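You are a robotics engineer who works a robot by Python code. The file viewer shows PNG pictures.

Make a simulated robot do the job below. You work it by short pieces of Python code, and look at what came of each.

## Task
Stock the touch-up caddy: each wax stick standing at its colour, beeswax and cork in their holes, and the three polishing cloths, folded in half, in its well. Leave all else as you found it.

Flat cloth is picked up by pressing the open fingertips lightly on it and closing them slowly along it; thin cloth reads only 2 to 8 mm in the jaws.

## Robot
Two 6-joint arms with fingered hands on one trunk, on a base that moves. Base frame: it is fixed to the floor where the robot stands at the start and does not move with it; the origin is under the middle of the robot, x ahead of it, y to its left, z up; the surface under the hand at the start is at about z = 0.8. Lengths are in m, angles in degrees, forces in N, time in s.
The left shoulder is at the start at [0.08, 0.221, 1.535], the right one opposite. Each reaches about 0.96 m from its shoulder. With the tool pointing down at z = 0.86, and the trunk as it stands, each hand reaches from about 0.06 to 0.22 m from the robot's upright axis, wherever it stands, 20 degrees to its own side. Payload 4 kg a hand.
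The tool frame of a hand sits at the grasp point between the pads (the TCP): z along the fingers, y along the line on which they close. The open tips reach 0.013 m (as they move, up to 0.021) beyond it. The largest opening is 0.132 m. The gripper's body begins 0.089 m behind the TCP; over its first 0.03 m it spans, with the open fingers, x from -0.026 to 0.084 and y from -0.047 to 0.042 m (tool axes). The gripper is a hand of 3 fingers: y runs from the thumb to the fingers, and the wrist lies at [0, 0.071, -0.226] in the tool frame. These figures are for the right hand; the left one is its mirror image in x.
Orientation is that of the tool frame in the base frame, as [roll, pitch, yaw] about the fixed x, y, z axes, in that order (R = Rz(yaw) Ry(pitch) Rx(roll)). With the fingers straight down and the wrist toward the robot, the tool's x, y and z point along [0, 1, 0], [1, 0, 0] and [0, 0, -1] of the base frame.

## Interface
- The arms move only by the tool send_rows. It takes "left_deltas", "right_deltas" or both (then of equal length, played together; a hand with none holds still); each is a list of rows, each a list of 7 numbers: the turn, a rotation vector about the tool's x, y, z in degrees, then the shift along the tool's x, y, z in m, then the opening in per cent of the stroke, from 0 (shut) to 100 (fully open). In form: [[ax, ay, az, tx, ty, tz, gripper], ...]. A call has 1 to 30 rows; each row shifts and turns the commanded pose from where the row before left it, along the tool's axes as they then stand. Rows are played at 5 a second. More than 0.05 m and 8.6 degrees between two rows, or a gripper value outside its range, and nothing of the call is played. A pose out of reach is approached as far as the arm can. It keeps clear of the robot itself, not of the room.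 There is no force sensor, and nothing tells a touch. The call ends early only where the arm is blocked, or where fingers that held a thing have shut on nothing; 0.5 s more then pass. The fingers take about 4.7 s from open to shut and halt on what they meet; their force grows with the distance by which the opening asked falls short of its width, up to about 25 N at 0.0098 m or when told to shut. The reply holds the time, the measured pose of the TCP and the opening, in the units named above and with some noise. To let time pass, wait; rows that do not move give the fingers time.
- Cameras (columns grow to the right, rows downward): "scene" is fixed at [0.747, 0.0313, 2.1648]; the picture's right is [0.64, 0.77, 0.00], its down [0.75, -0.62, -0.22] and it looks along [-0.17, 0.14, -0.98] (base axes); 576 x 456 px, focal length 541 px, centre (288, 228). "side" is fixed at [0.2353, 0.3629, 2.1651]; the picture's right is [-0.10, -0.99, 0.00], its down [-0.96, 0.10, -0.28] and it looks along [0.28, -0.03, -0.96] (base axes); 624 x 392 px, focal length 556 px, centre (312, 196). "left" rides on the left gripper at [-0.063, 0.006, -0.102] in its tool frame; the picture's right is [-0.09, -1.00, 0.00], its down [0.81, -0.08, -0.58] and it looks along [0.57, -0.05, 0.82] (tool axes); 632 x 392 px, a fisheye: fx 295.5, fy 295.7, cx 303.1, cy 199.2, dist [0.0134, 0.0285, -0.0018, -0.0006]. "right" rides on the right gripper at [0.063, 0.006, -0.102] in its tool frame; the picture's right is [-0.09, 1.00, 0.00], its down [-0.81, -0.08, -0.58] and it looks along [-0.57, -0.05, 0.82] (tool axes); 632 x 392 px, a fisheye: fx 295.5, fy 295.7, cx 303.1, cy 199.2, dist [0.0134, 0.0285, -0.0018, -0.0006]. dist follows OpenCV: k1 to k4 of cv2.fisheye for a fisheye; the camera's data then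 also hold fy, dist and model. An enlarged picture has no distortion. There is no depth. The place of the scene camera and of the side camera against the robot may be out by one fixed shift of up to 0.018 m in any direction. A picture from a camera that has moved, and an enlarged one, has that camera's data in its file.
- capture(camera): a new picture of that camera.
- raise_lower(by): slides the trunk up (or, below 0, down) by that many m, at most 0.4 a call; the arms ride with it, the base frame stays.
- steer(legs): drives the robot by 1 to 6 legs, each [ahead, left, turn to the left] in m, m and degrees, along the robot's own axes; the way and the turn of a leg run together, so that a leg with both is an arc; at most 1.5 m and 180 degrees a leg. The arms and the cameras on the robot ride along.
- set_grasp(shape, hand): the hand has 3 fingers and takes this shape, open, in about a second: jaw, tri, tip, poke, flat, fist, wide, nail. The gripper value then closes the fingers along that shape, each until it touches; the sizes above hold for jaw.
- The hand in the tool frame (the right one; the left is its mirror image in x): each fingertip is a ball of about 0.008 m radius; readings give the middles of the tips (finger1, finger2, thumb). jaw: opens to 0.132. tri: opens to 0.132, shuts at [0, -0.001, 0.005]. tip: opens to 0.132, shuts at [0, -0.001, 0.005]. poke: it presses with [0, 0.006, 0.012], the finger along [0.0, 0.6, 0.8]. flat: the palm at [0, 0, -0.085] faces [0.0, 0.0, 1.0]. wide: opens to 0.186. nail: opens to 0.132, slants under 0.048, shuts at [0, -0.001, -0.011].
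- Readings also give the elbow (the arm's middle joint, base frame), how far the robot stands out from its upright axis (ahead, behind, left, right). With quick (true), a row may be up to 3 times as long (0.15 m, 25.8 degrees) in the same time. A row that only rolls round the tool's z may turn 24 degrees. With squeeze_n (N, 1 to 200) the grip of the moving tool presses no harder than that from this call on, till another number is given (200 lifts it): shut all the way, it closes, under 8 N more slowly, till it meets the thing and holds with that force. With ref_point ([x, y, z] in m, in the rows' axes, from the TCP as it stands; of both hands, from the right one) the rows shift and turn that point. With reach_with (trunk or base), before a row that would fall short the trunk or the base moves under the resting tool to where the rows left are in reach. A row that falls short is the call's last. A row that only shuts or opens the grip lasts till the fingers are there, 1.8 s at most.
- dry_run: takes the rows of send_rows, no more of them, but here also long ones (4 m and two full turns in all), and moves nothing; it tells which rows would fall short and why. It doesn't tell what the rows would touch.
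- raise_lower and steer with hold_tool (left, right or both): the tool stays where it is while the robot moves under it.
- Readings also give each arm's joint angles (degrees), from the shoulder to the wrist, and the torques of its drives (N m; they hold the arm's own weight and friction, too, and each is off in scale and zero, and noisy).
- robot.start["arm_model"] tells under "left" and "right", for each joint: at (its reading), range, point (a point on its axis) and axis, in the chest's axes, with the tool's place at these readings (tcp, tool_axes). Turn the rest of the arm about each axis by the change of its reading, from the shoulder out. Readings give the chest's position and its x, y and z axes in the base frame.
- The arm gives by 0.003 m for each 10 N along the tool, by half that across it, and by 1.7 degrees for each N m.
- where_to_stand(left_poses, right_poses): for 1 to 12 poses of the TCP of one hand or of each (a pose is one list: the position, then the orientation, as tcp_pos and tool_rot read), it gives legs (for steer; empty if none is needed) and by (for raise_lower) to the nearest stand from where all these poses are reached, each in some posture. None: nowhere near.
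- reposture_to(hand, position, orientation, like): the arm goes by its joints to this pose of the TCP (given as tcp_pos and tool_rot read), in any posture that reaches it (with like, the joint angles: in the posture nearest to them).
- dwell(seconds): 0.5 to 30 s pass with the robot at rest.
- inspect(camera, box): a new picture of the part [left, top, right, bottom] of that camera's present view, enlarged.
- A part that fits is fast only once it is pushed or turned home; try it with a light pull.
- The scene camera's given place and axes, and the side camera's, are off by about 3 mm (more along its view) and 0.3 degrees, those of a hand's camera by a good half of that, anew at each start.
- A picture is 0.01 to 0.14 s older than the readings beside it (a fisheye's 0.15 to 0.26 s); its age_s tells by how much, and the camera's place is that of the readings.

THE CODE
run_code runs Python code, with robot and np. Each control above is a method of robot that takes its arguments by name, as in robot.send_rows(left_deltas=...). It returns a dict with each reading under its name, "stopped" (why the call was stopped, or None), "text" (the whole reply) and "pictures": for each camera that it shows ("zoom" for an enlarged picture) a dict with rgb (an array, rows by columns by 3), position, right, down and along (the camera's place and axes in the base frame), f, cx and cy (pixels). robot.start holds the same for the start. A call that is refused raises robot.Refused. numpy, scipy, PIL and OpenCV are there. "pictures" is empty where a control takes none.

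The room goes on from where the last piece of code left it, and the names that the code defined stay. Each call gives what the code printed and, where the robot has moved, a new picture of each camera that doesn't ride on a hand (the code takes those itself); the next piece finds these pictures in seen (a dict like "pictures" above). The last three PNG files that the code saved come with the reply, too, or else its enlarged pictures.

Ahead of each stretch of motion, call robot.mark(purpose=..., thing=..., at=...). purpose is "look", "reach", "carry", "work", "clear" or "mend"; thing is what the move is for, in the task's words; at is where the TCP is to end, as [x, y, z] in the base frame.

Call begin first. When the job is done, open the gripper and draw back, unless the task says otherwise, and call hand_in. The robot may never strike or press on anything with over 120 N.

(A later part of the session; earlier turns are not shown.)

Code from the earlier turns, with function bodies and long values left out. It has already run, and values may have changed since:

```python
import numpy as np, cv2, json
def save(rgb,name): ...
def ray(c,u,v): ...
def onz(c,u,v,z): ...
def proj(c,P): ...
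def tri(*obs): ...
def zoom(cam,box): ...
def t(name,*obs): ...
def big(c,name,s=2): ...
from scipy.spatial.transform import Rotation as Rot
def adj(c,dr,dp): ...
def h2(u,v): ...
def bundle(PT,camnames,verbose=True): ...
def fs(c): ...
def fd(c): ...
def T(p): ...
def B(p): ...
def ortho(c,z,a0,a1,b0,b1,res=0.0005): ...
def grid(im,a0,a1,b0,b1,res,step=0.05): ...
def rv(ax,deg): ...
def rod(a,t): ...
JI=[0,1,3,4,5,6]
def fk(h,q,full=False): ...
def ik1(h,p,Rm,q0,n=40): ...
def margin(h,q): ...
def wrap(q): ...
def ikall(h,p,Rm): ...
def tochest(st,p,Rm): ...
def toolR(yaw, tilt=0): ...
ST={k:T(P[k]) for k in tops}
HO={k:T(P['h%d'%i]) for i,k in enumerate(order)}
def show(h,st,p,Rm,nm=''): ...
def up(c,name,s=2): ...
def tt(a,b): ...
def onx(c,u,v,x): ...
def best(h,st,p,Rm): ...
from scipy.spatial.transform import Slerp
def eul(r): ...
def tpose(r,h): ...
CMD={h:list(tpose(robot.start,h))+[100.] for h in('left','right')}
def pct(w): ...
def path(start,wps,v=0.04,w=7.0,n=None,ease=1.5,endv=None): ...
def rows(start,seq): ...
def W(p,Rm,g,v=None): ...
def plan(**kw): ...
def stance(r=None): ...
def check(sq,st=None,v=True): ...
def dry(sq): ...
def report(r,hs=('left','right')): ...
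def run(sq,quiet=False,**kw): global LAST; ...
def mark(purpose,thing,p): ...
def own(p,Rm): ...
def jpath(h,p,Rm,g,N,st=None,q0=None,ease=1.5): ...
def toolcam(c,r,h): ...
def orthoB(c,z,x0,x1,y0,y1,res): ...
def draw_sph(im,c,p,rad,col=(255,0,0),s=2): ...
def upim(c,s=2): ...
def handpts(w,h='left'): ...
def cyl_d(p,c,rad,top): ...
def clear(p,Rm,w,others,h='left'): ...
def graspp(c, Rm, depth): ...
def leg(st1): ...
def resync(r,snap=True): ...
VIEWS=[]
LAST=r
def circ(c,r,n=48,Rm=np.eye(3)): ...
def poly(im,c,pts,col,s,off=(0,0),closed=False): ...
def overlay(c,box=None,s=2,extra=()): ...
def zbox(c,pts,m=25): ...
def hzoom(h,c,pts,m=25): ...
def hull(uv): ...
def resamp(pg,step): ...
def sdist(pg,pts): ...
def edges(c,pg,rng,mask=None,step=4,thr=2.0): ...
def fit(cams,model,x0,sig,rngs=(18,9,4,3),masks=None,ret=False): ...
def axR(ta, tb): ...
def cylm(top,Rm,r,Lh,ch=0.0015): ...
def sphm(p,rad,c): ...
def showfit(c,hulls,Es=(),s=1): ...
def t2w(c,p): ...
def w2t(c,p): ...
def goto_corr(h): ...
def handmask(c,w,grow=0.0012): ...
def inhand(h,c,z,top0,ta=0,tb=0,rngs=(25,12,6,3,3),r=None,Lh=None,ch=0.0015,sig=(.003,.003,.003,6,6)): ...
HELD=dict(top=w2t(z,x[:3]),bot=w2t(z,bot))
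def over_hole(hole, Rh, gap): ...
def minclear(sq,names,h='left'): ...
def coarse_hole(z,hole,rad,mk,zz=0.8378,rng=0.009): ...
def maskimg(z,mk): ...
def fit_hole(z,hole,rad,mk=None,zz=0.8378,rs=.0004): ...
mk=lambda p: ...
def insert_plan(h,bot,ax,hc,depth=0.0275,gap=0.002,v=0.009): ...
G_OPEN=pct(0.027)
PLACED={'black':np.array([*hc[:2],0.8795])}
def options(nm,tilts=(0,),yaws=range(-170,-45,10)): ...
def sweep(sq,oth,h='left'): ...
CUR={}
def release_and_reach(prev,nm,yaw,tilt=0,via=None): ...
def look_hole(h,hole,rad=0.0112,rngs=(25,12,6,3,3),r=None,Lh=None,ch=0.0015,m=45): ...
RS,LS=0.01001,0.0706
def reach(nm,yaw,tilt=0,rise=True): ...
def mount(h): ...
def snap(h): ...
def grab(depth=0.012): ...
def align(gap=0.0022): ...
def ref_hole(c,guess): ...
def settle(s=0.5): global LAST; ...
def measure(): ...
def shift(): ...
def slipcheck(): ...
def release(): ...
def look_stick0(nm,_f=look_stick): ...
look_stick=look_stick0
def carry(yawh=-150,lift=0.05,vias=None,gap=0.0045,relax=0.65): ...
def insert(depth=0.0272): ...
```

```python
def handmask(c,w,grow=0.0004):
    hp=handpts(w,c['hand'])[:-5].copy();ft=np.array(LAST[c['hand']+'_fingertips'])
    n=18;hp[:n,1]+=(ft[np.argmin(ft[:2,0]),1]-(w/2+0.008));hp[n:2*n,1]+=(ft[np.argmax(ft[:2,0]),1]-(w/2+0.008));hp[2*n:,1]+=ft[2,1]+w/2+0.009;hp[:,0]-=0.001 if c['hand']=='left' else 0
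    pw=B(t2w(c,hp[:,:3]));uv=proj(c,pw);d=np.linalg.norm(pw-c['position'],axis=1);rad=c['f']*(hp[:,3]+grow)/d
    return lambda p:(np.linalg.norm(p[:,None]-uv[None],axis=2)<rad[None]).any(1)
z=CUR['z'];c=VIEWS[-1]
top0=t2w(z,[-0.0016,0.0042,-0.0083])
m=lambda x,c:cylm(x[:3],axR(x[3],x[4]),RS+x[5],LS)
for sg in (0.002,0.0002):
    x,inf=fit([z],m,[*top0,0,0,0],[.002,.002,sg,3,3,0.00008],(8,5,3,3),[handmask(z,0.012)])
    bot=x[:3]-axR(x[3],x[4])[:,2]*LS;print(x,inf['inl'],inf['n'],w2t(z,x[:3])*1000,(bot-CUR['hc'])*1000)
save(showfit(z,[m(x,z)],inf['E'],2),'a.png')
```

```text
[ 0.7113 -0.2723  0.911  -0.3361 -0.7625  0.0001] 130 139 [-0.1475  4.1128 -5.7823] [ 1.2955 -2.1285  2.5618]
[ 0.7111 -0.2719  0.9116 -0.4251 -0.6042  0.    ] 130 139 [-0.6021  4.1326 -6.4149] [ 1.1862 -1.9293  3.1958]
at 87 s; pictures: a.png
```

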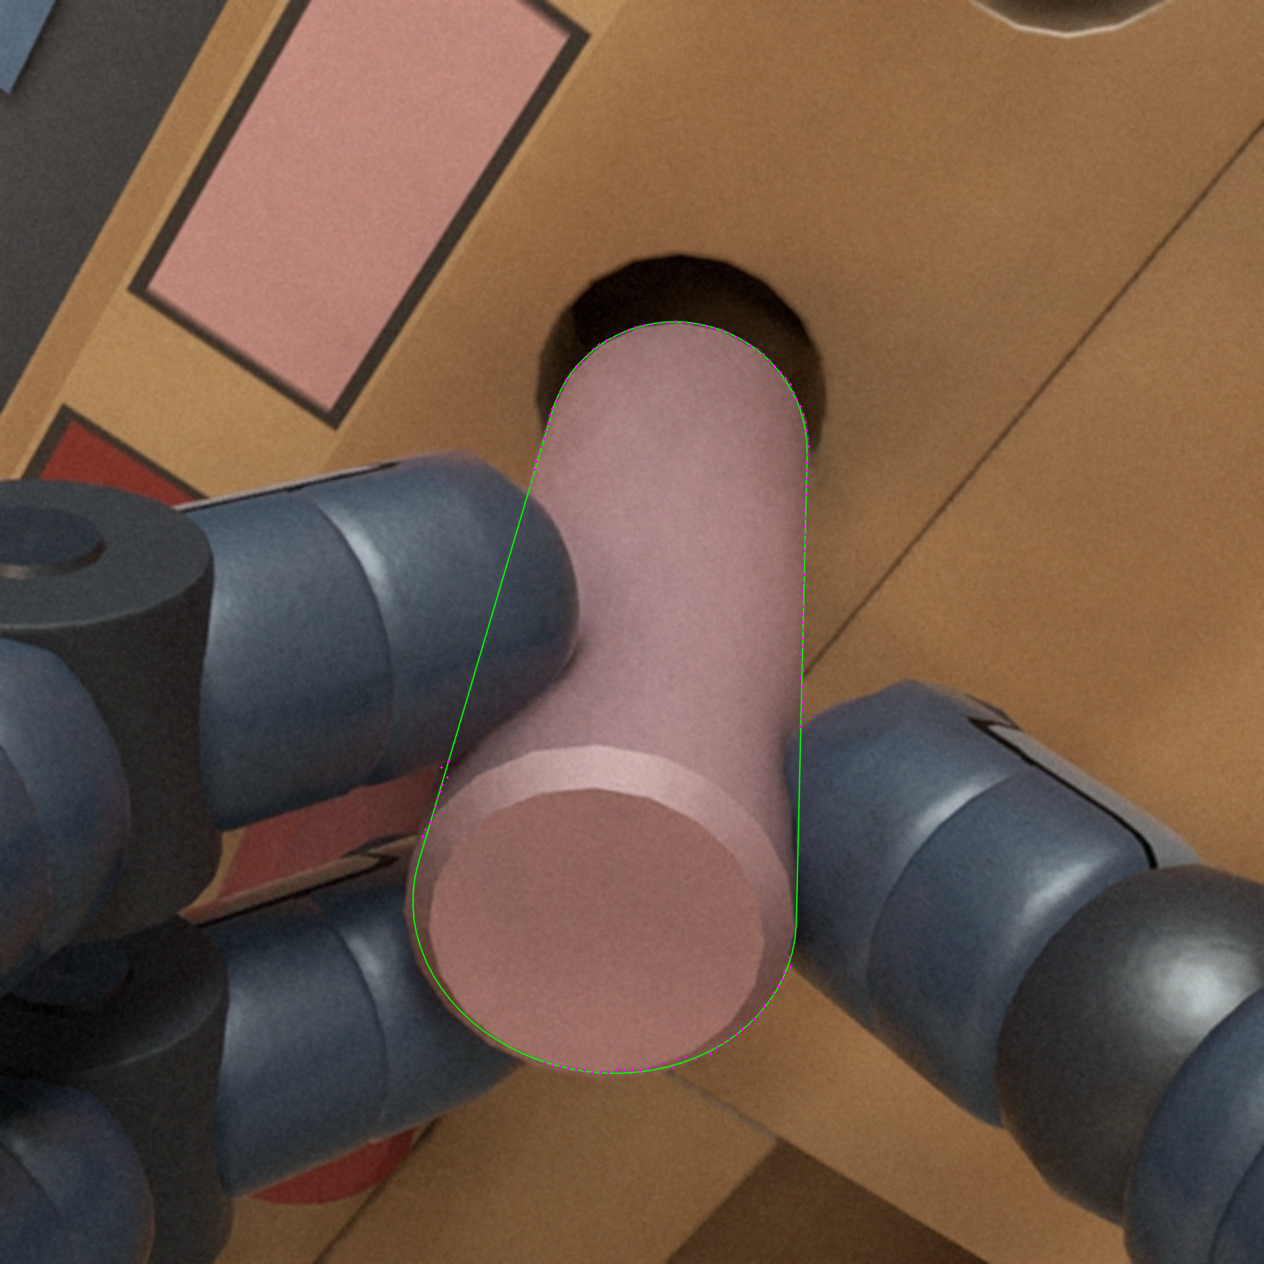

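```python
def topfree(z,top,w):
    hm=handmask(z,w);v0=proj(z,B(top))[0,1]-0.004*z['f']/0.11
    return lambda p:hm(p)&(p[:,1]<v0)
def inhand(h,c,z,top0,ta=0,tb=0,rngs=(25,12,6,3,3),r=None,Lh=None,ch=0.0015,sig=(.003,.003,.003,6,6)):
    r=r or RS;Lh=Lh or LS
    m=lambda x,c:cylm(x[:3],axR(x[3],x[4]),r,Lh,ch)
    x,inf=fit([z],m,[*top0,ta,tb],sig,rngs,[topfree(z,top0,LAST[h+'_gripper_width'])])
    ax=axR(x[3],x[4])[:,2];bot=x[:3]-ax*Lh
    print('in hand: top',x[:3],'lean',np.round(x[3:],2),'bottom',bot,'inl',inf['inl'],'/',inf['n'],'| tool top',np.round(w2t(z,x[:3])*1000,1),'bot',np.round(w2t(z,bot)*1000,1))
    return x,bot,ax,m(x,z),inf['E']
x,bot,ax,hl,E=inhand('left',c,z,top0);print((bot-CUR['hc'])*1000);save(showfit(z,[hl],E,2),'a.png')
```

```text
in hand: top [ 0.7104 -0.2712  0.9133] lean [-0.81 -0.37] bottom [ 0.7114 -0.2707  0.8427] inl 171 / 186 | tool top [-1.6  4.4 -8.1] bot [-1.1  0.2 62.3]
[ 0.9645 -1.4516  4.9277]
at 87 s; pictures: a.png
```

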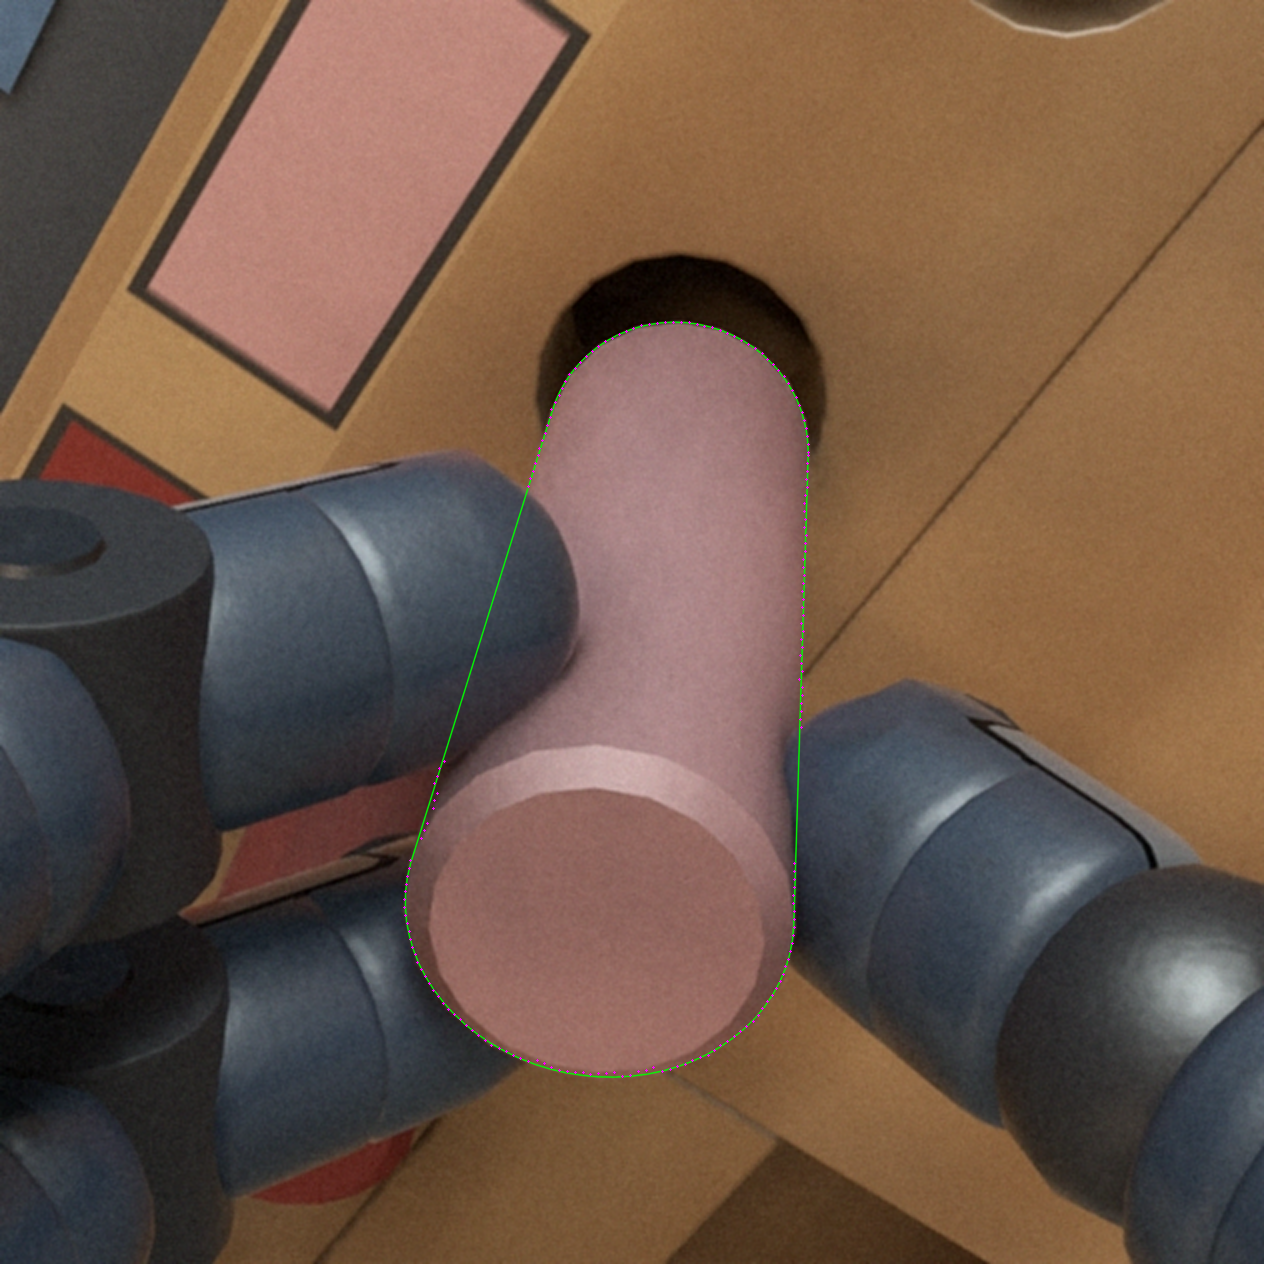

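```python
HELD.update(top=w2t(z,x[:3]),bot=w2t(z,bot));CUR.update(bot=bot,ax=ax,off=bot-CUR['hc'])
print(insert())
for k in('orange','white','yellow','cream'): ST[k]=ST[k]+[-0.0002,0.0015,0]
options('orange',(14,18,22,26),range(-145,-114,5))
V=[v for v in VIEWS if v['hand']=='left'];print(len(V),[(i,np.round(T(v['tcp']),2).tolist()) for i,v in enumerate(V)])
```

```text
top now [ 0.7102 -0.2735  0.8963] slip mm [ 1.3 -4.3 -5.8] 48 56 w 0.0122
False
orange 14 [(-145, 13, -5, 24), (-140, 13, -2, 30), (-135, 10, 1, 37), (-130, 7, 5, 43), (-125, 5, 8, 48), (-120, 2, 12, 53), (-115, 0, 16, 50)]
orange 18 [(-145, 11, -1, 25), (-140, 11, 2, 32), (-135, 10, 5, 39), (-130, 7, 8, 45), (-125, 4, 12, 50), (-120, 2, 16, 56), (-115, 0, 20, 53)]
orange 22 [(-145, 9, 3, 27), (-140, 9, 6, 34), (-135, 10, 9, 41), (-130, 7, 12, 47), (-125, 4, 15, 53), (-120, 2, 19, 58), (-115, 0, 23, 56)]
orange 26 [(-145, 7, 7, 29), (-140, 7, 9, 37), (-135, 7, 12, 44), (-130, 7, 15, 50), (-125, 4, 19, 56), (-120, 2, 21, 61), (-115, 0, 23, 60)]
28 [(0, [0.51, 0.05, 0.98]), (1, [0.5, 0.05, 0.98]), (2, [0.72, 0.23, 0.9]), (3, [0.72, 0.23, 0.87]), (4, [0.71, -0.46, 0.9]), (5, [0.71, -0.46, 0.87]), (6, [0.75, -0.04, 0.9]), (7, [0.75, -0.04, 0.87]), (8, [0.71, -0.41, 0.9]), (9, [0.72, -0.41, 0.89]), (10, [0.71, -0.41, 0.91]), (11, [0.7, 0.19, 0.9]), (12, [0.7, 0.19, 0.87]), (13, [0.71, -0.36, 0.9]), (14, [0.71, -0.36, 0.9]), (15, [0.71, -0.36, 0.9]), (16, [0.71, -0.36, 0.9]), (17, [0.71, -0.36, 0.89]), (18, [0.71, -0.36, 0.87]), (19, [0.69, 0.01, 0.9]), (20, [0.69, 0.01, 0.87]), (21, [0.71, -0.32, 0.9]), (22, [0.71, -0.32, 0.89]), (23, [0.71, -0.32, 0.87]), (24, [0.7, 0.13, 0.9]), (25, [0.7, 0.13, 0.87]), (26, [0.71, -0.27, 0.9]), (27, [0.71, -0.27, 0.89])]
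at 88 s; pictures: scene, side, c.png
```

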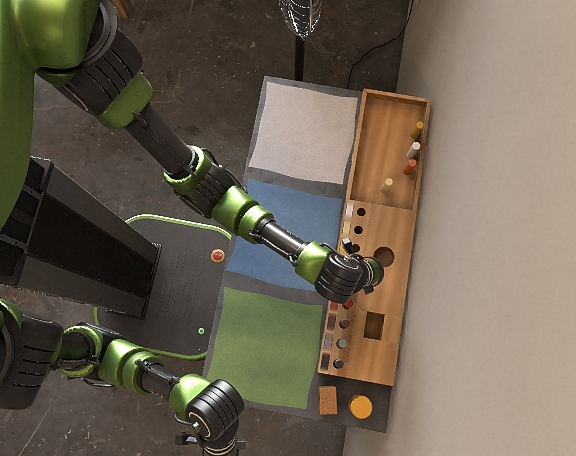

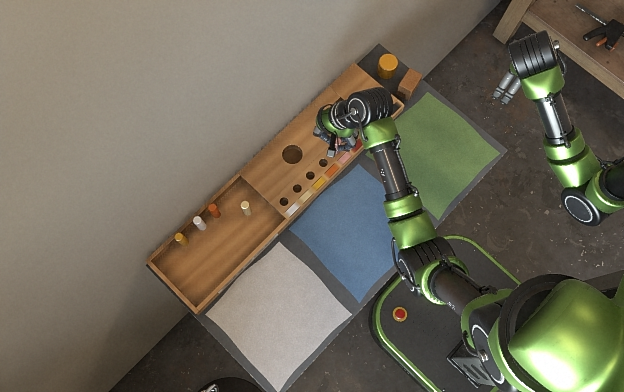

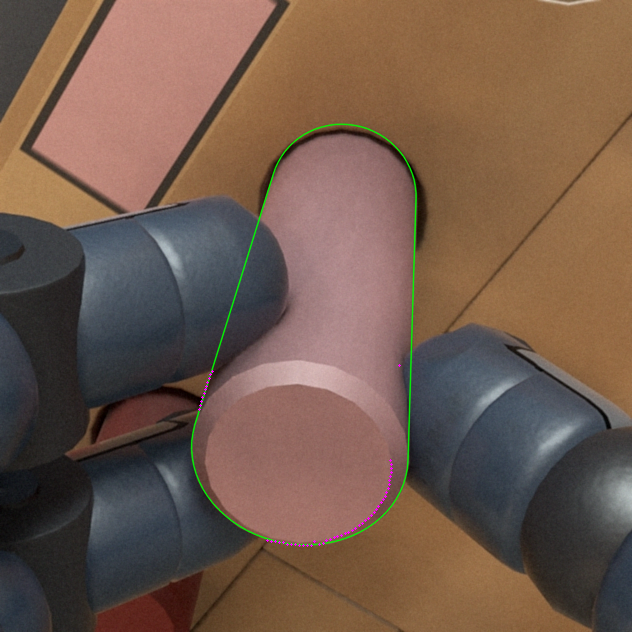

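```python
def slipcheck():
    c=snap('left');top=t2w(c,HELD['top']);bot=t2w(c,HELD['bot']);z=hzoom('left',c,[top,bot],40)
    Rm=Rot.align_vectors([top-bot],[[0,0,1]])[0].as_matrix()
    hm=topfree(z,top,LAST['left_gripper_width']);v0=proj(z,B(top-[0,0,0.02]))[0,1]
    x,inf=fit([z],lambda x,c:cylm(x,Rm,RS,0.03),top,[.002,.002,.002],(8,5,3),[lambda p:hm(p)|(p[:,1]<v0)])
    print('top now',x,'slip mm',np.round((x-top)*1000,1),inf['inl'],inf['n'],'w',LAST['left_gripper_width'])
    save(showfit(z,[cylm(top,Rm,RS,LS)],inf['E']),'c.png')
    return np.linalg.norm(x-top)<0.003 and inf['inl']>55 and LAST['left_gripper_width']>0.009
def finish(done=0.007,depth=0.0272):
    nm=CUR['nm'];p0,R0,_=CMD['left'];ax=CUR['ax']
    run({'left':[(p0-ax*(zz-done),R0,0.) for zz in (0.012,0.019,0.025,depth)]})
    ok=slipcheck()
    PLACED[nm]=np.array([*CUR['hc'][:2],0.8795]);dd=CUR['hc']-HO[nm]
    for k in HO:
        if k not in PLACED: HO[k]=HO[k]+dd
    return ok
assert slipcheck();print(finish())
v=V[24];ex=[np.array([[a,b_,zz] for b_ in np.linspace(-0.05,0.25,30)]) for a,zz in((0.8485,0.8378),(0.8395,0.8378))]
save(overlay(v,(330,90,600,330),4,ex),'a.png')
```

```text
top now [ 0.7088 -0.2692  0.9024] slip mm [-0.   0.1  0.2] 105 107 w 0.0122
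left [ 0.7138 -0.2687  0.8728] err mm [-0.6 -0.7 -0.8] deg [-0.1   0.14  0.15] w 0.0119 q [-25.7, 18.5, 0.0, 85.4, -30.8, -82.2, -125.6]
t 89.7 stopped None stance [ 0.133  -0.3027 -0.4573  1.4007]
top now [ 0.7093 -0.2694  0.8814] slip mm [-0.   0.1  0.2] 103 106 w 0.0119
True
at 90 s; pictures: scene, side, c.png, a.png
```

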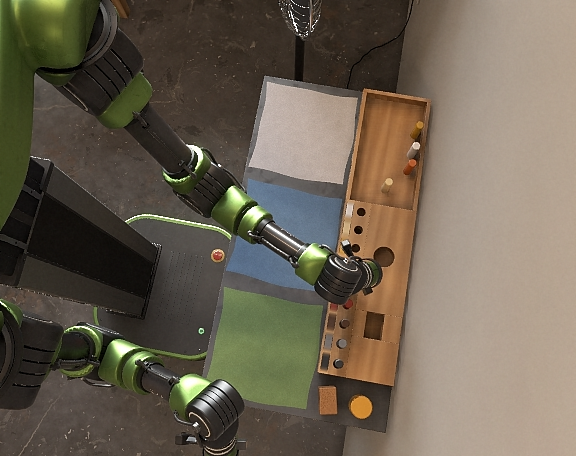

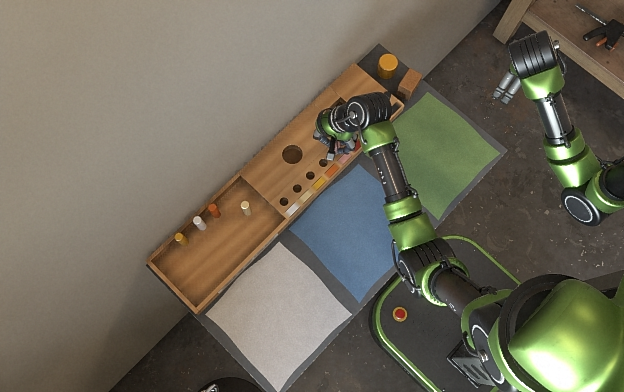

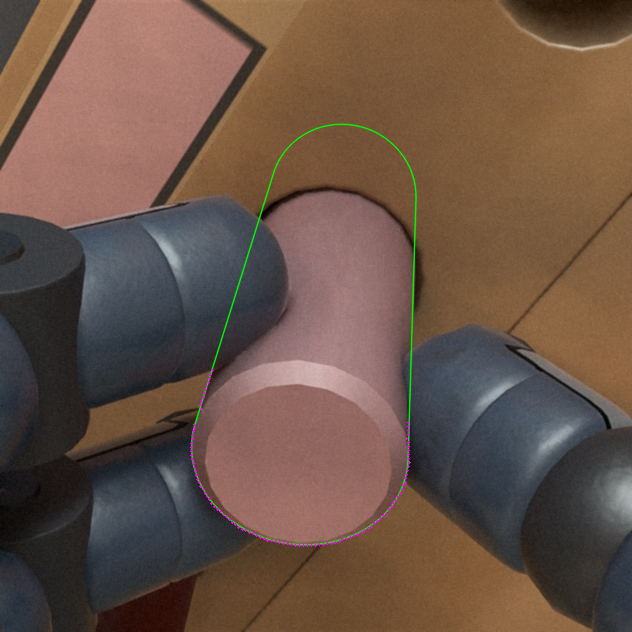

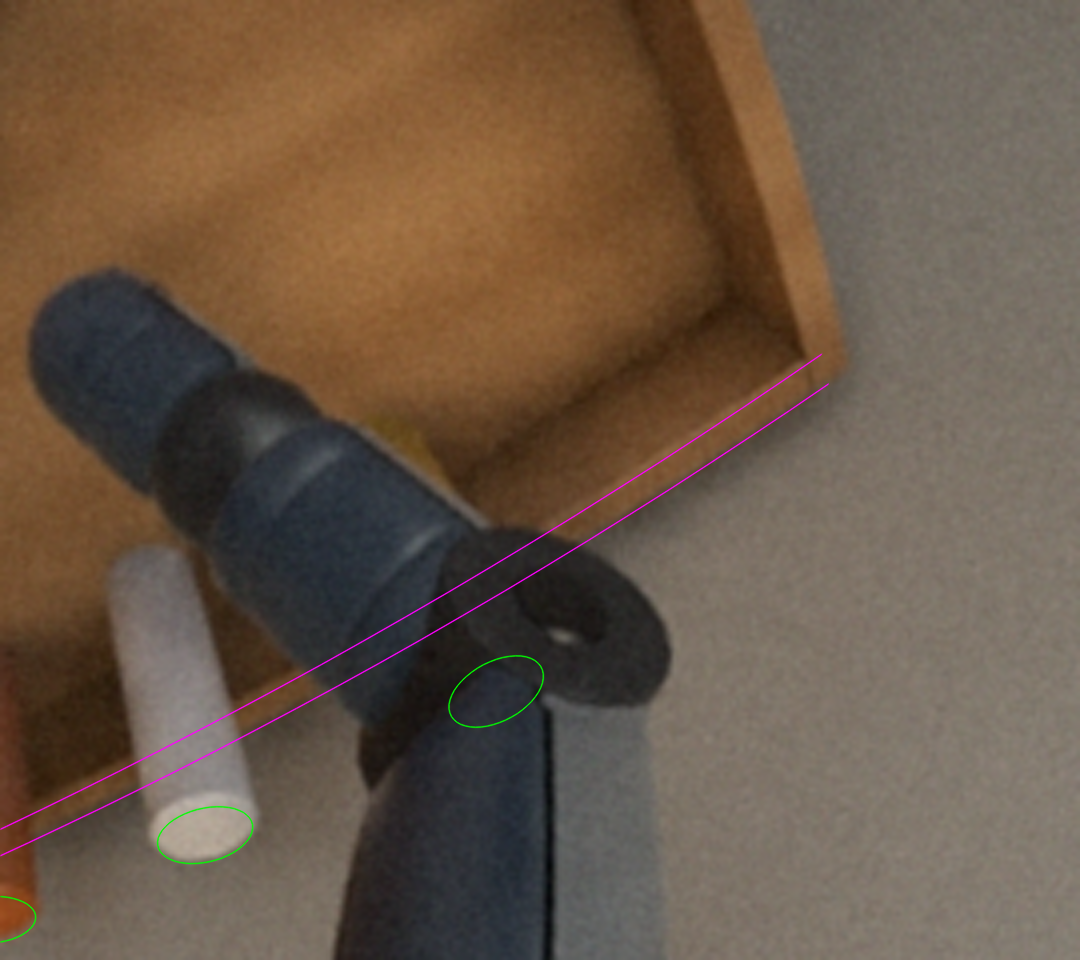

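```python
release();reach('orange',-130,19)
c=VIEWS[-1];big(c,'b.png')
```

```text
left 12 margins [33, 30, 29, 31, 34, 38, 40, 42, 43, 43, 43, 43] end [  10.   18.   86.  -27.  -56. -129.]
[(3, 81), (9, 81), (22, 75), (36, 66), (70, 57), (97, 47), (63, 38), (33, 29), (17, 20), (23, 14), (11, 9), (7, 8)]
left [0.8139 0.0553 0.9016] err mm [-0.6  0.4 -0.8] deg [-0.04  0.22  0.09] w 0.0272 q [10.1, 17.3, 0.0, 87.1, -26.9, -57.2, -129.2]
t 93.7 stopped None stance [ 0.133  -0.3027 -0.4573  1.4007]
left [0.814  0.0554 0.9016] err mm [-0.5  0.5 -0.8] deg [-0.04  0.22  0.09] w 0.0272 q [10.1, 17.3, 0.0, 87.1, -26.9, -57.1, -129.2]
t 94.2 stopped None stance [ 0.133  -0.3027 -0.4573  1.4007]
orange top [0.8135 0.0547 0.8799] moved mm [-0.5  0.3 -0.5] inl 202 / 221
at 94 s; pictures: scene, side, a.png, b.png
```

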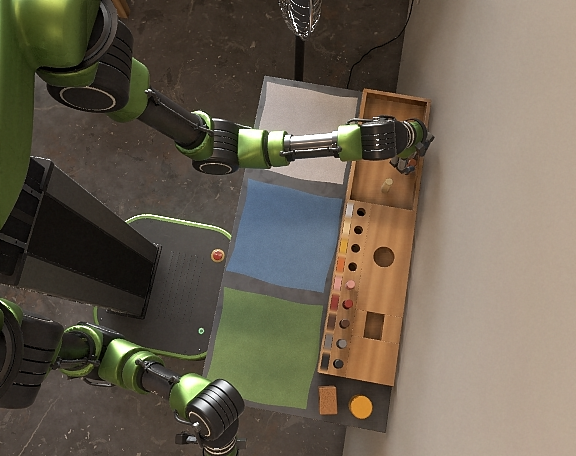

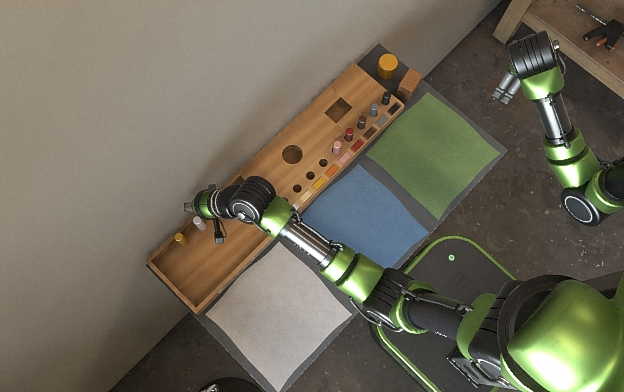

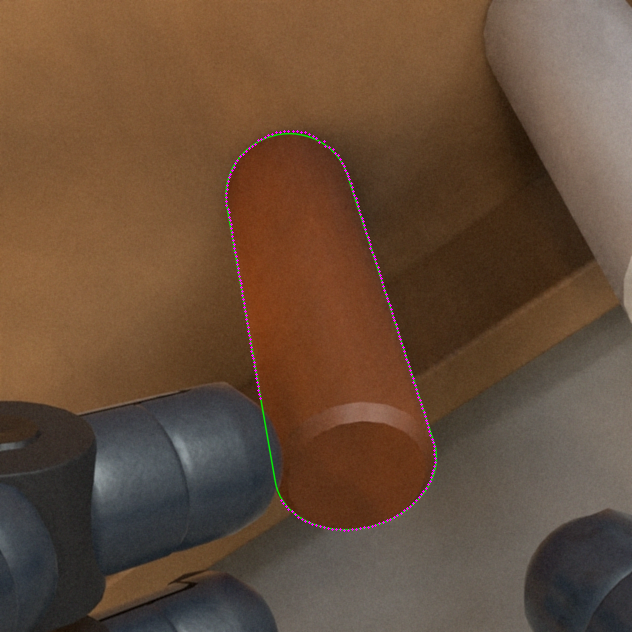

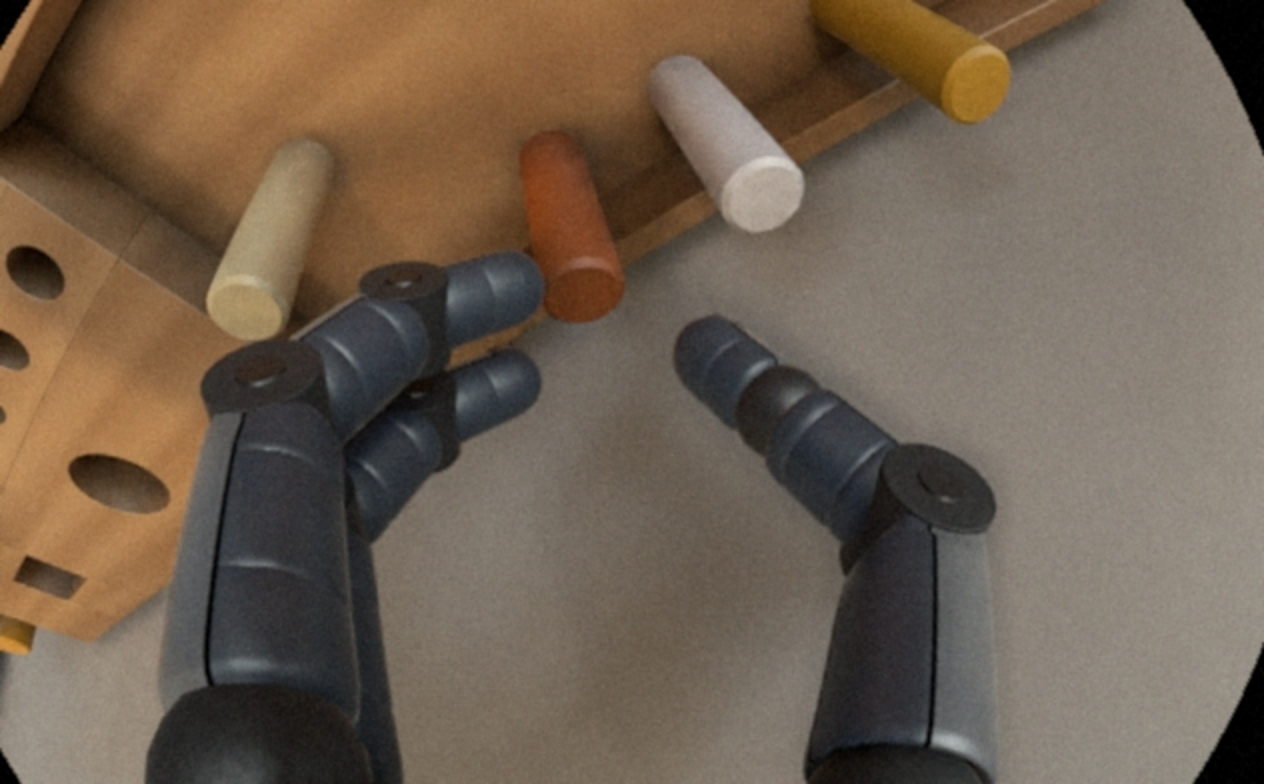

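```python
c=VIEWS[-1]
for k in('white','yellow','cream'):
    z=hzoom('left',c,[ST[k],ST[k]-[0,0,0.07]],30)
    x,inf=fit([z],lambda x,c:cylm(x,np.eye(3),RS,LS),ST[k],[.003,.003,.0004],(25,12,6,3),[handmask(z,0.027,0.002)]);print(k,x,(x-ST[k])*1000,inf['inl'],inf['n'])
    if np.linalg.norm(x-ST[k])<0.003: ST[k][:2]=x[:2]
grab(0.0135);print(LAST['left_fingertips']);big(VIEWS[-1],'b.png')
```

```text
white [0.8172 0.1009 0.8797] [-0.4148  0.8177 -0.7251] 263 290
yellow [0.8186 0.1582 0.8806] [-1.1871  0.3161  0.2326] 255 273
cream [ 0.7624 -0.0046  0.8798] [-1.2034  0.6225 -0.5664] 233 257
left [0.8141 0.0552 0.8719] err mm [-0.3  0.2 -0.5] deg [-0.04  0.22  0.09] w 0.0116 q [10.1, 16.8, 0.0, 82.7, -28.5, -52.9, -126.4]
t 97.2 stopped None stance [ 0.133  -0.3027 -0.4573  1.4006]
in hand: top [0.8111 0.054  0.8807] lean [-4.23 -2.52] bottom [0.8163 0.0571 0.8103] inl 183 / 187 | tool top [ 0.9  0.8 -9.3] bot [-14.7   9.9  59. ]
[[-0.0115, 0.0141, 0.0055], [0.0121, 0.0131, 0.0056], [0.0, -0.0139, 0.0046]]
at 97 s; pictures: scene, side, c.png, b.png
```

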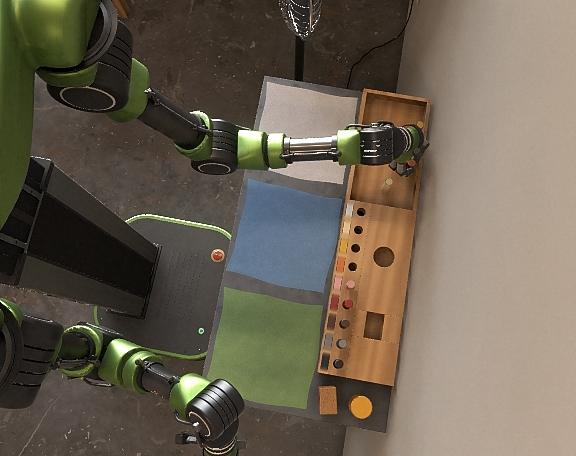

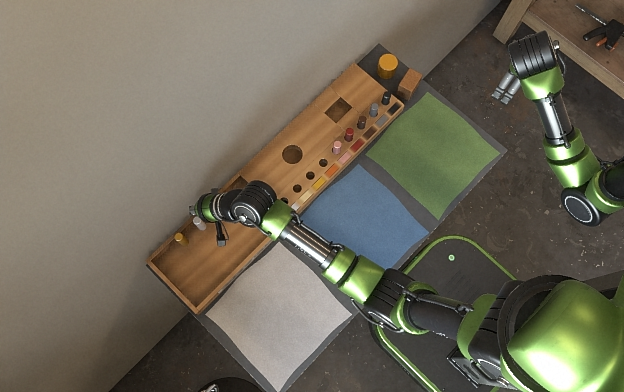

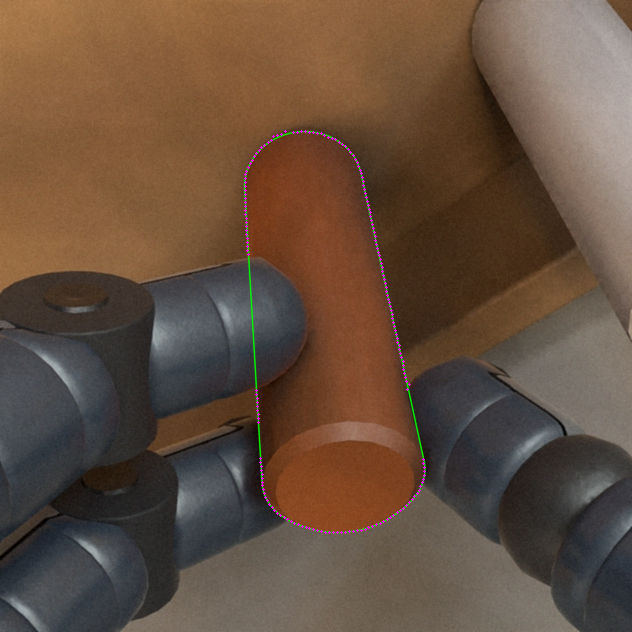

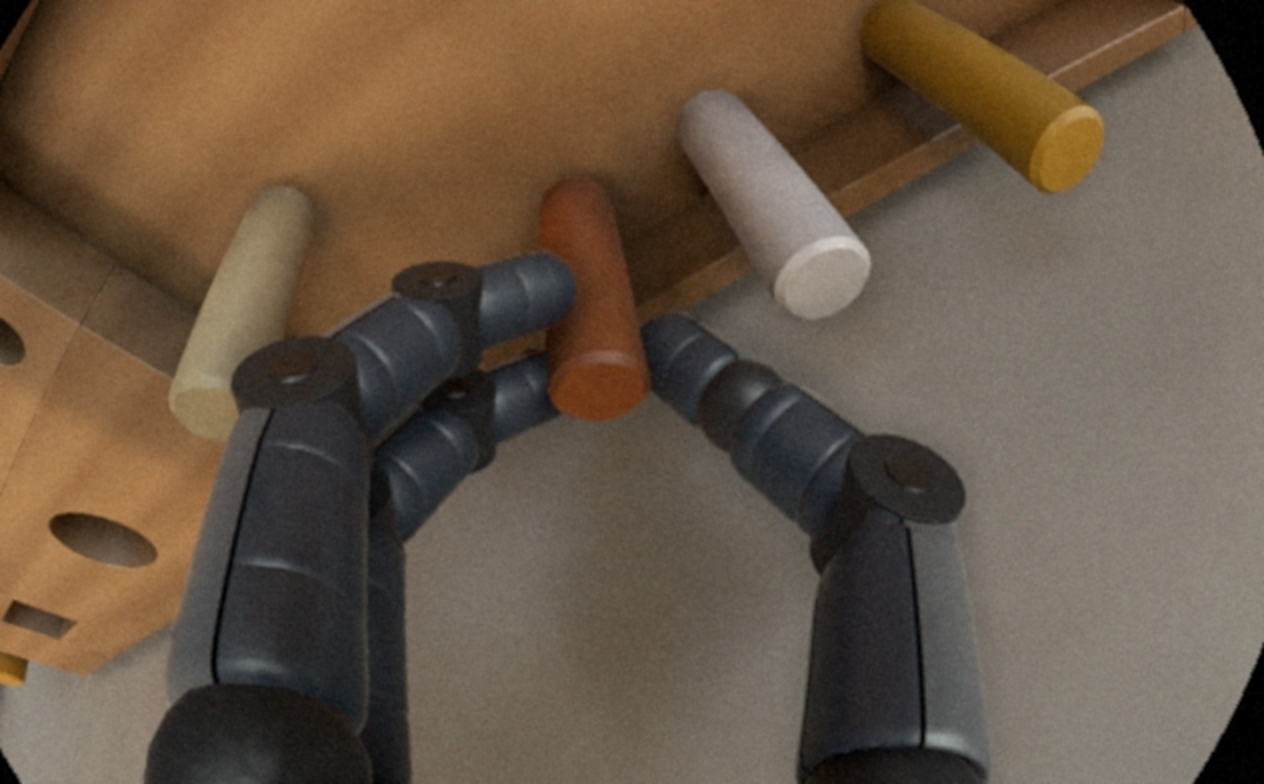

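```python
def holeopts(yaws=(-140,-150,-160)):
    nm=CUR['nm'];axt=HELD['top']-HELD['bot'];axt/=np.linalg.norm(axt)
    for yw in yaws:
        Rh=toolR(yw);Rh=Rot.align_vectors([[0,0,1.]],[Rh@axt])[0].as_matrix()@Rh;p=over_hole(HO[nm],Rh,-0.0275)
        s=[q for q in ikall('left',*tochest(stance(),p,Rh)) if q[5]<0]
        print(yw,np.round(np.array(clear(p,Rh,0.027,list(PLACED.values())))*1000),np.round(s[0][JI]))
holeopts();p0=CMD['left'][0]
carry(-157,vias=[(p0+[-0.002,0,0.04],0,0.022),(p0+[-0.035,-0.003,0.056],0.08,0.03),([0.718,0.015,0.93],0.3,0.04),([0.708,-0.1,0.927],0.7,0.045)],gap=0.006)
```

```text
-140 [ 5. 99.] [ -22.    7.   97.  -37.  -72. -111.]
-150 [ 9. 93.] [ -20.    6.   99.  -31.  -66. -122.]
-160 [12. 88.] [ -17.    5.  100.  -22.  -61. -134.]
left 15 margins [45, 43, 41, 36, 33, 30, 30, 31, 32, 34, 35, 37, 38, 39, 39] end [ -18.    6.  104.  -24.  -67. -133.]
[24, 24, 25, 39, 28, 28, 33, 64, 99, 99, 62, 39, 31, 27, 27] [10, 11, 15, 42, 77, 101, 103, 104, 102, 98, 93, 90, 90, 92, 93] [0.819 0.839 0.855 0.867 0.868 0.868 0.868 0.867 0.865 0.863 0.86  0.857 0.852 0.847 0.845]
left [ 0.7125 -0.2234  0.9059] err mm [-0.9 -0.5 -0.5] deg [-0.09  0.25  0.03] w 0.0122 q [-18.9, 5.9, 0.0, 104.7, -24.0, -68.0, -132.5]
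t 101.4 stopped None stance [ 0.133  -0.3027 -0.4573  1.4007]
[[-0.0116, 0.0141, 0.0053], [0.0121, 0.0131, 0.0056], [-0.0001, -0.0139, 0.0034]]
in hand: top [ 0.71   -0.2234  0.9151] lean [-1.06 -0.5 ] bottom [ 0.7113 -0.2227  0.8445] inl 182 / 182 | tool top [ 1.2  1.  -9.2] bot [-14.3   8.4  59.2]
hole [ 0.7103 -0.2219  0.0113] inl 56 / 56 map diff mm [-0.3 -0.1] | bottom-hole mm [ 1.  -0.8  6.7]
by next hole [ 0.7104 -0.222   0.8378] 295 315
offset mm [ 0.9 -0.8  6.7]
at 101 s; pictures: scene, side, a.png, b.png
```

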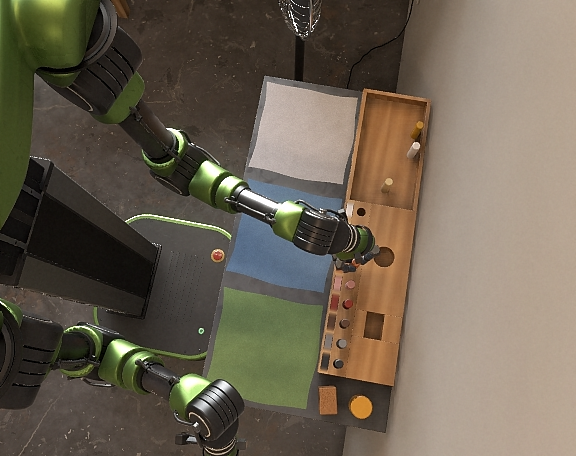

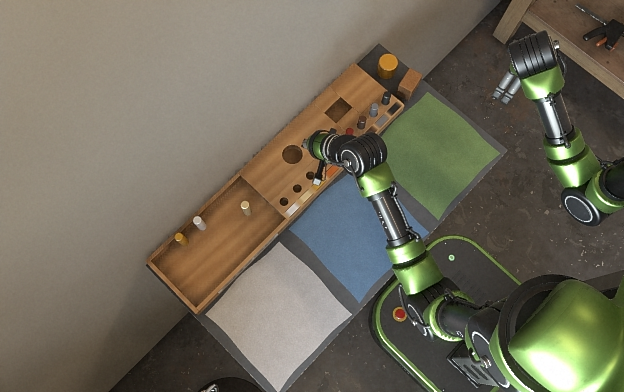

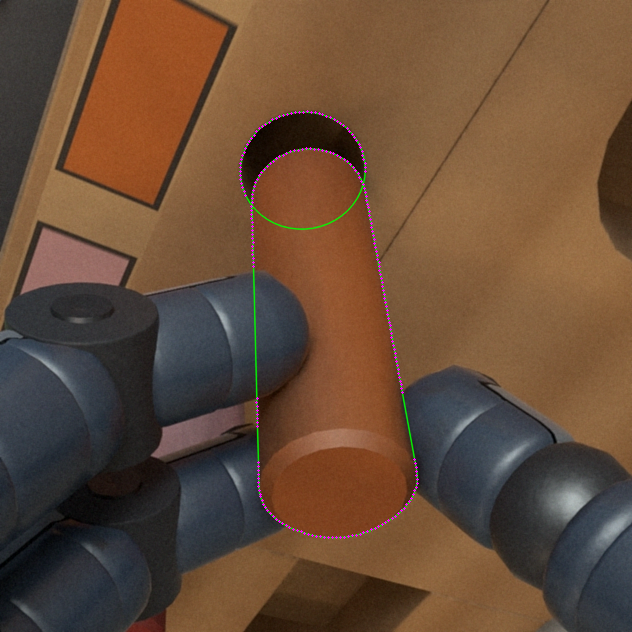

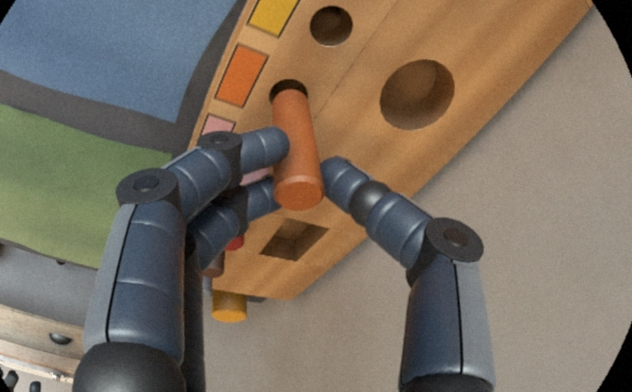

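```python
print(insert());options('yellow',(12,16,20,24),[-135,-130,-125,-120,-100,-95,-92,-90,-88,-85,-80])
```

```text
top now [ 0.7091 -0.222   0.9017] slip mm [ 0. -0.  0.] 80 82 w 0.0122
left [ 0.7122 -0.2222  0.8726] err mm [-0.8 -0.4  0.2] deg [0.01 0.28 0.03] w 0.0122 q [-18.8, 4.8, 0.0, 100.4, -24.9, -63.0, -130.2]
t 103.9 stopped None stance [ 0.133  -0.3027 -0.4573  1.4007]
top now [ 0.7096 -0.2223  0.8817] slip mm [-0.   0.   0.1] 82 82 w 0.0122
True
yellow 12 [(-135, 11, -5, 25), (-130, 8, -2, 31), (-125, 5, 2, 38), (-120, 3, 6, 44), (-100, 2, 19, 48), (-95, 3, 17, 45), (-92, 5, 16, 43), (-90, 5, 16, 42), (-88, 5, 15, 41), (-85, 4, 13, 40), (-80, 2, 8, 37)]
yellow 16 [(-135, 11, -1, 25), (-130, 8, 2, 32), (-125, 6, 6, 39), (-120, 3, 9, 45), (-100, 2, 19, 50), (-95, 3, 17, 47), (-92, 4, 16, 46), (-90, 5, 16, 45), (-88, 5, 15, 43), (-85, 4, 14, 42), (-80, 2, 13, 39)]
yellow 20 [(-135, 11, 2, 26), (-130, 9, 5, 34), (-125, 6, 9, 40), (-120, 4, 13, 47), (-100, 2, 19, 53), (-95, 3, 18, 50), (-92, 4, 17, 48), (-90, 5, 16, 47), (-88, 5, 15, 46), (-85, 4, 14, 44), (-80, 2, 13, 41)]
yellow 24 [(-135, 12, 6, 27), (-130, 9, 9, 35), (-125, 6, 13, 42), (-120, 4, 16, 48), (-100, 2, 19, 56), (-95, 3, 18, 53), (-92, 4, 17, 51), (-90, 5, 16, 50), (-88, 6, 16, 49), (-85, 4, 15, 47), (-80, 3, 13, 44)]
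at 104 s; pictures: scene, side, c.png
```

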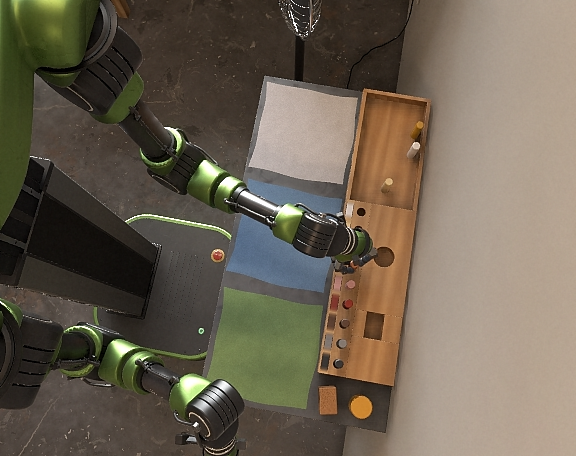

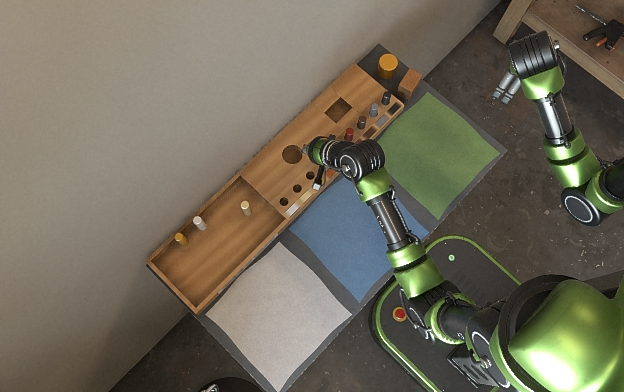

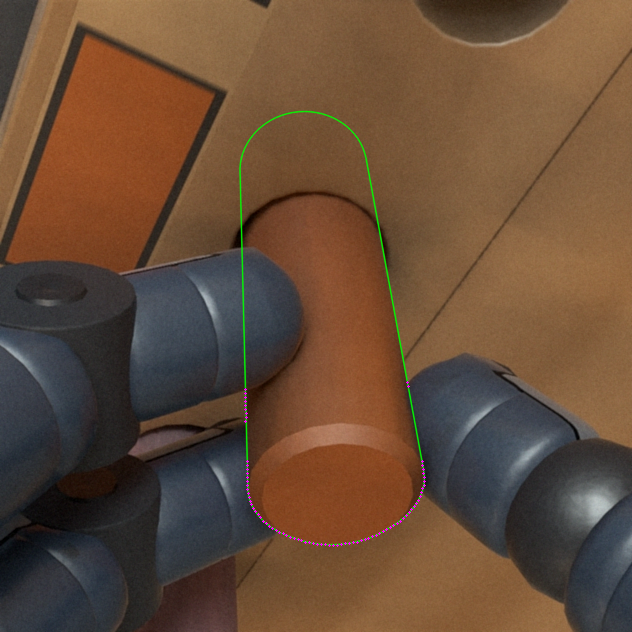

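```python
options('white',(14,16),[-125,-120,-115])
release();reach('white',-119,15)
assert np.linalg.norm(CUR['x']-ST['white'])<0.004
grab(0.013);print(LAST['left_fingertips']);holeopts((-120,-130,-140))
```

```text
white 14 [(-125, 15, 5, 44), (-120, 12, 9, 49), (-115, 9, 13, 53)]
white 16 [(-125, 14, 7, 45), (-120, 12, 11, 50), (-115, 9, 15, 55)]
left 12 margins [41, 40, 37, 36, 37, 39, 41, 44, 47, 48, 48, 48] end [  14.   24.   78.  -29.  -63. -124.]
[(2, 89), (4, 89), (21, 83), (34, 74), (68, 63), (60, 52), (38, 42), (23, 32), (32, 23), (22, 15), (13, 11), (9, 10)]
left [0.8182 0.1019 0.9024] err mm [0.3 0.  0.1] deg [-0.09  0.03 -0.13] w 0.0275 q [13.8, 23.2, 0.0, 80.2, -28.8, -63.4, -123.9]
t 108.1 stopped None stance [ 0.133  -0.3027 -0.4573  1.4007]
left [0.8181 0.1021 0.9023] err mm [ 0.2  0.1 -0. ] deg [-0.04  0.12 -0.03] w 0.0275 q [13.9, 23.2, 0.0, 80.2, -28.7, -63.4, -124.0]
t 108.6 stopped None stance [ 0.133  -0.3027 -0.4573  1.4007]
white top [0.8169 0.1008 0.8801] moved mm [-0.3 -0.2 -0.3] inl 211 / 224
left [0.8172 0.1019 0.8725] err mm [-0.3  0.2  0.1] deg [-0.04  0.12 -0.03] w 0.0133 q [13.9, 22.6, 0.0, 76.1, -30.0, -59.4, -121.4]
t 111.2 stopped None stance [ 0.133  -0.3027 -0.4573  1.4006]
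in hand: top [0.8164 0.1003 0.8811] lean [-5.22 -2.51] bottom [0.8228 0.1034 0.8108] inl 174 / 181 | tool top [ 2.   0.8 -8.4] bot [-9.9  3.8 61.2]
[[-0.0119, 0.0106, 0.0054], [0.0123, 0.0138, 0.005], [0.0, -0.0151, 0.0028]]
-120 [ 82. 112.] [  -6.    8.   98.  -35.  -80. -112.]
-130 [ 87. 104.] [  -4.    6.  100.  -30.  -74. -122.]
-140 [93. 97.] [  -2.    6.  101.  -23.  -69. -133.]
at 111 s; pictures: scene, side, a.png, b.png, c.png
```

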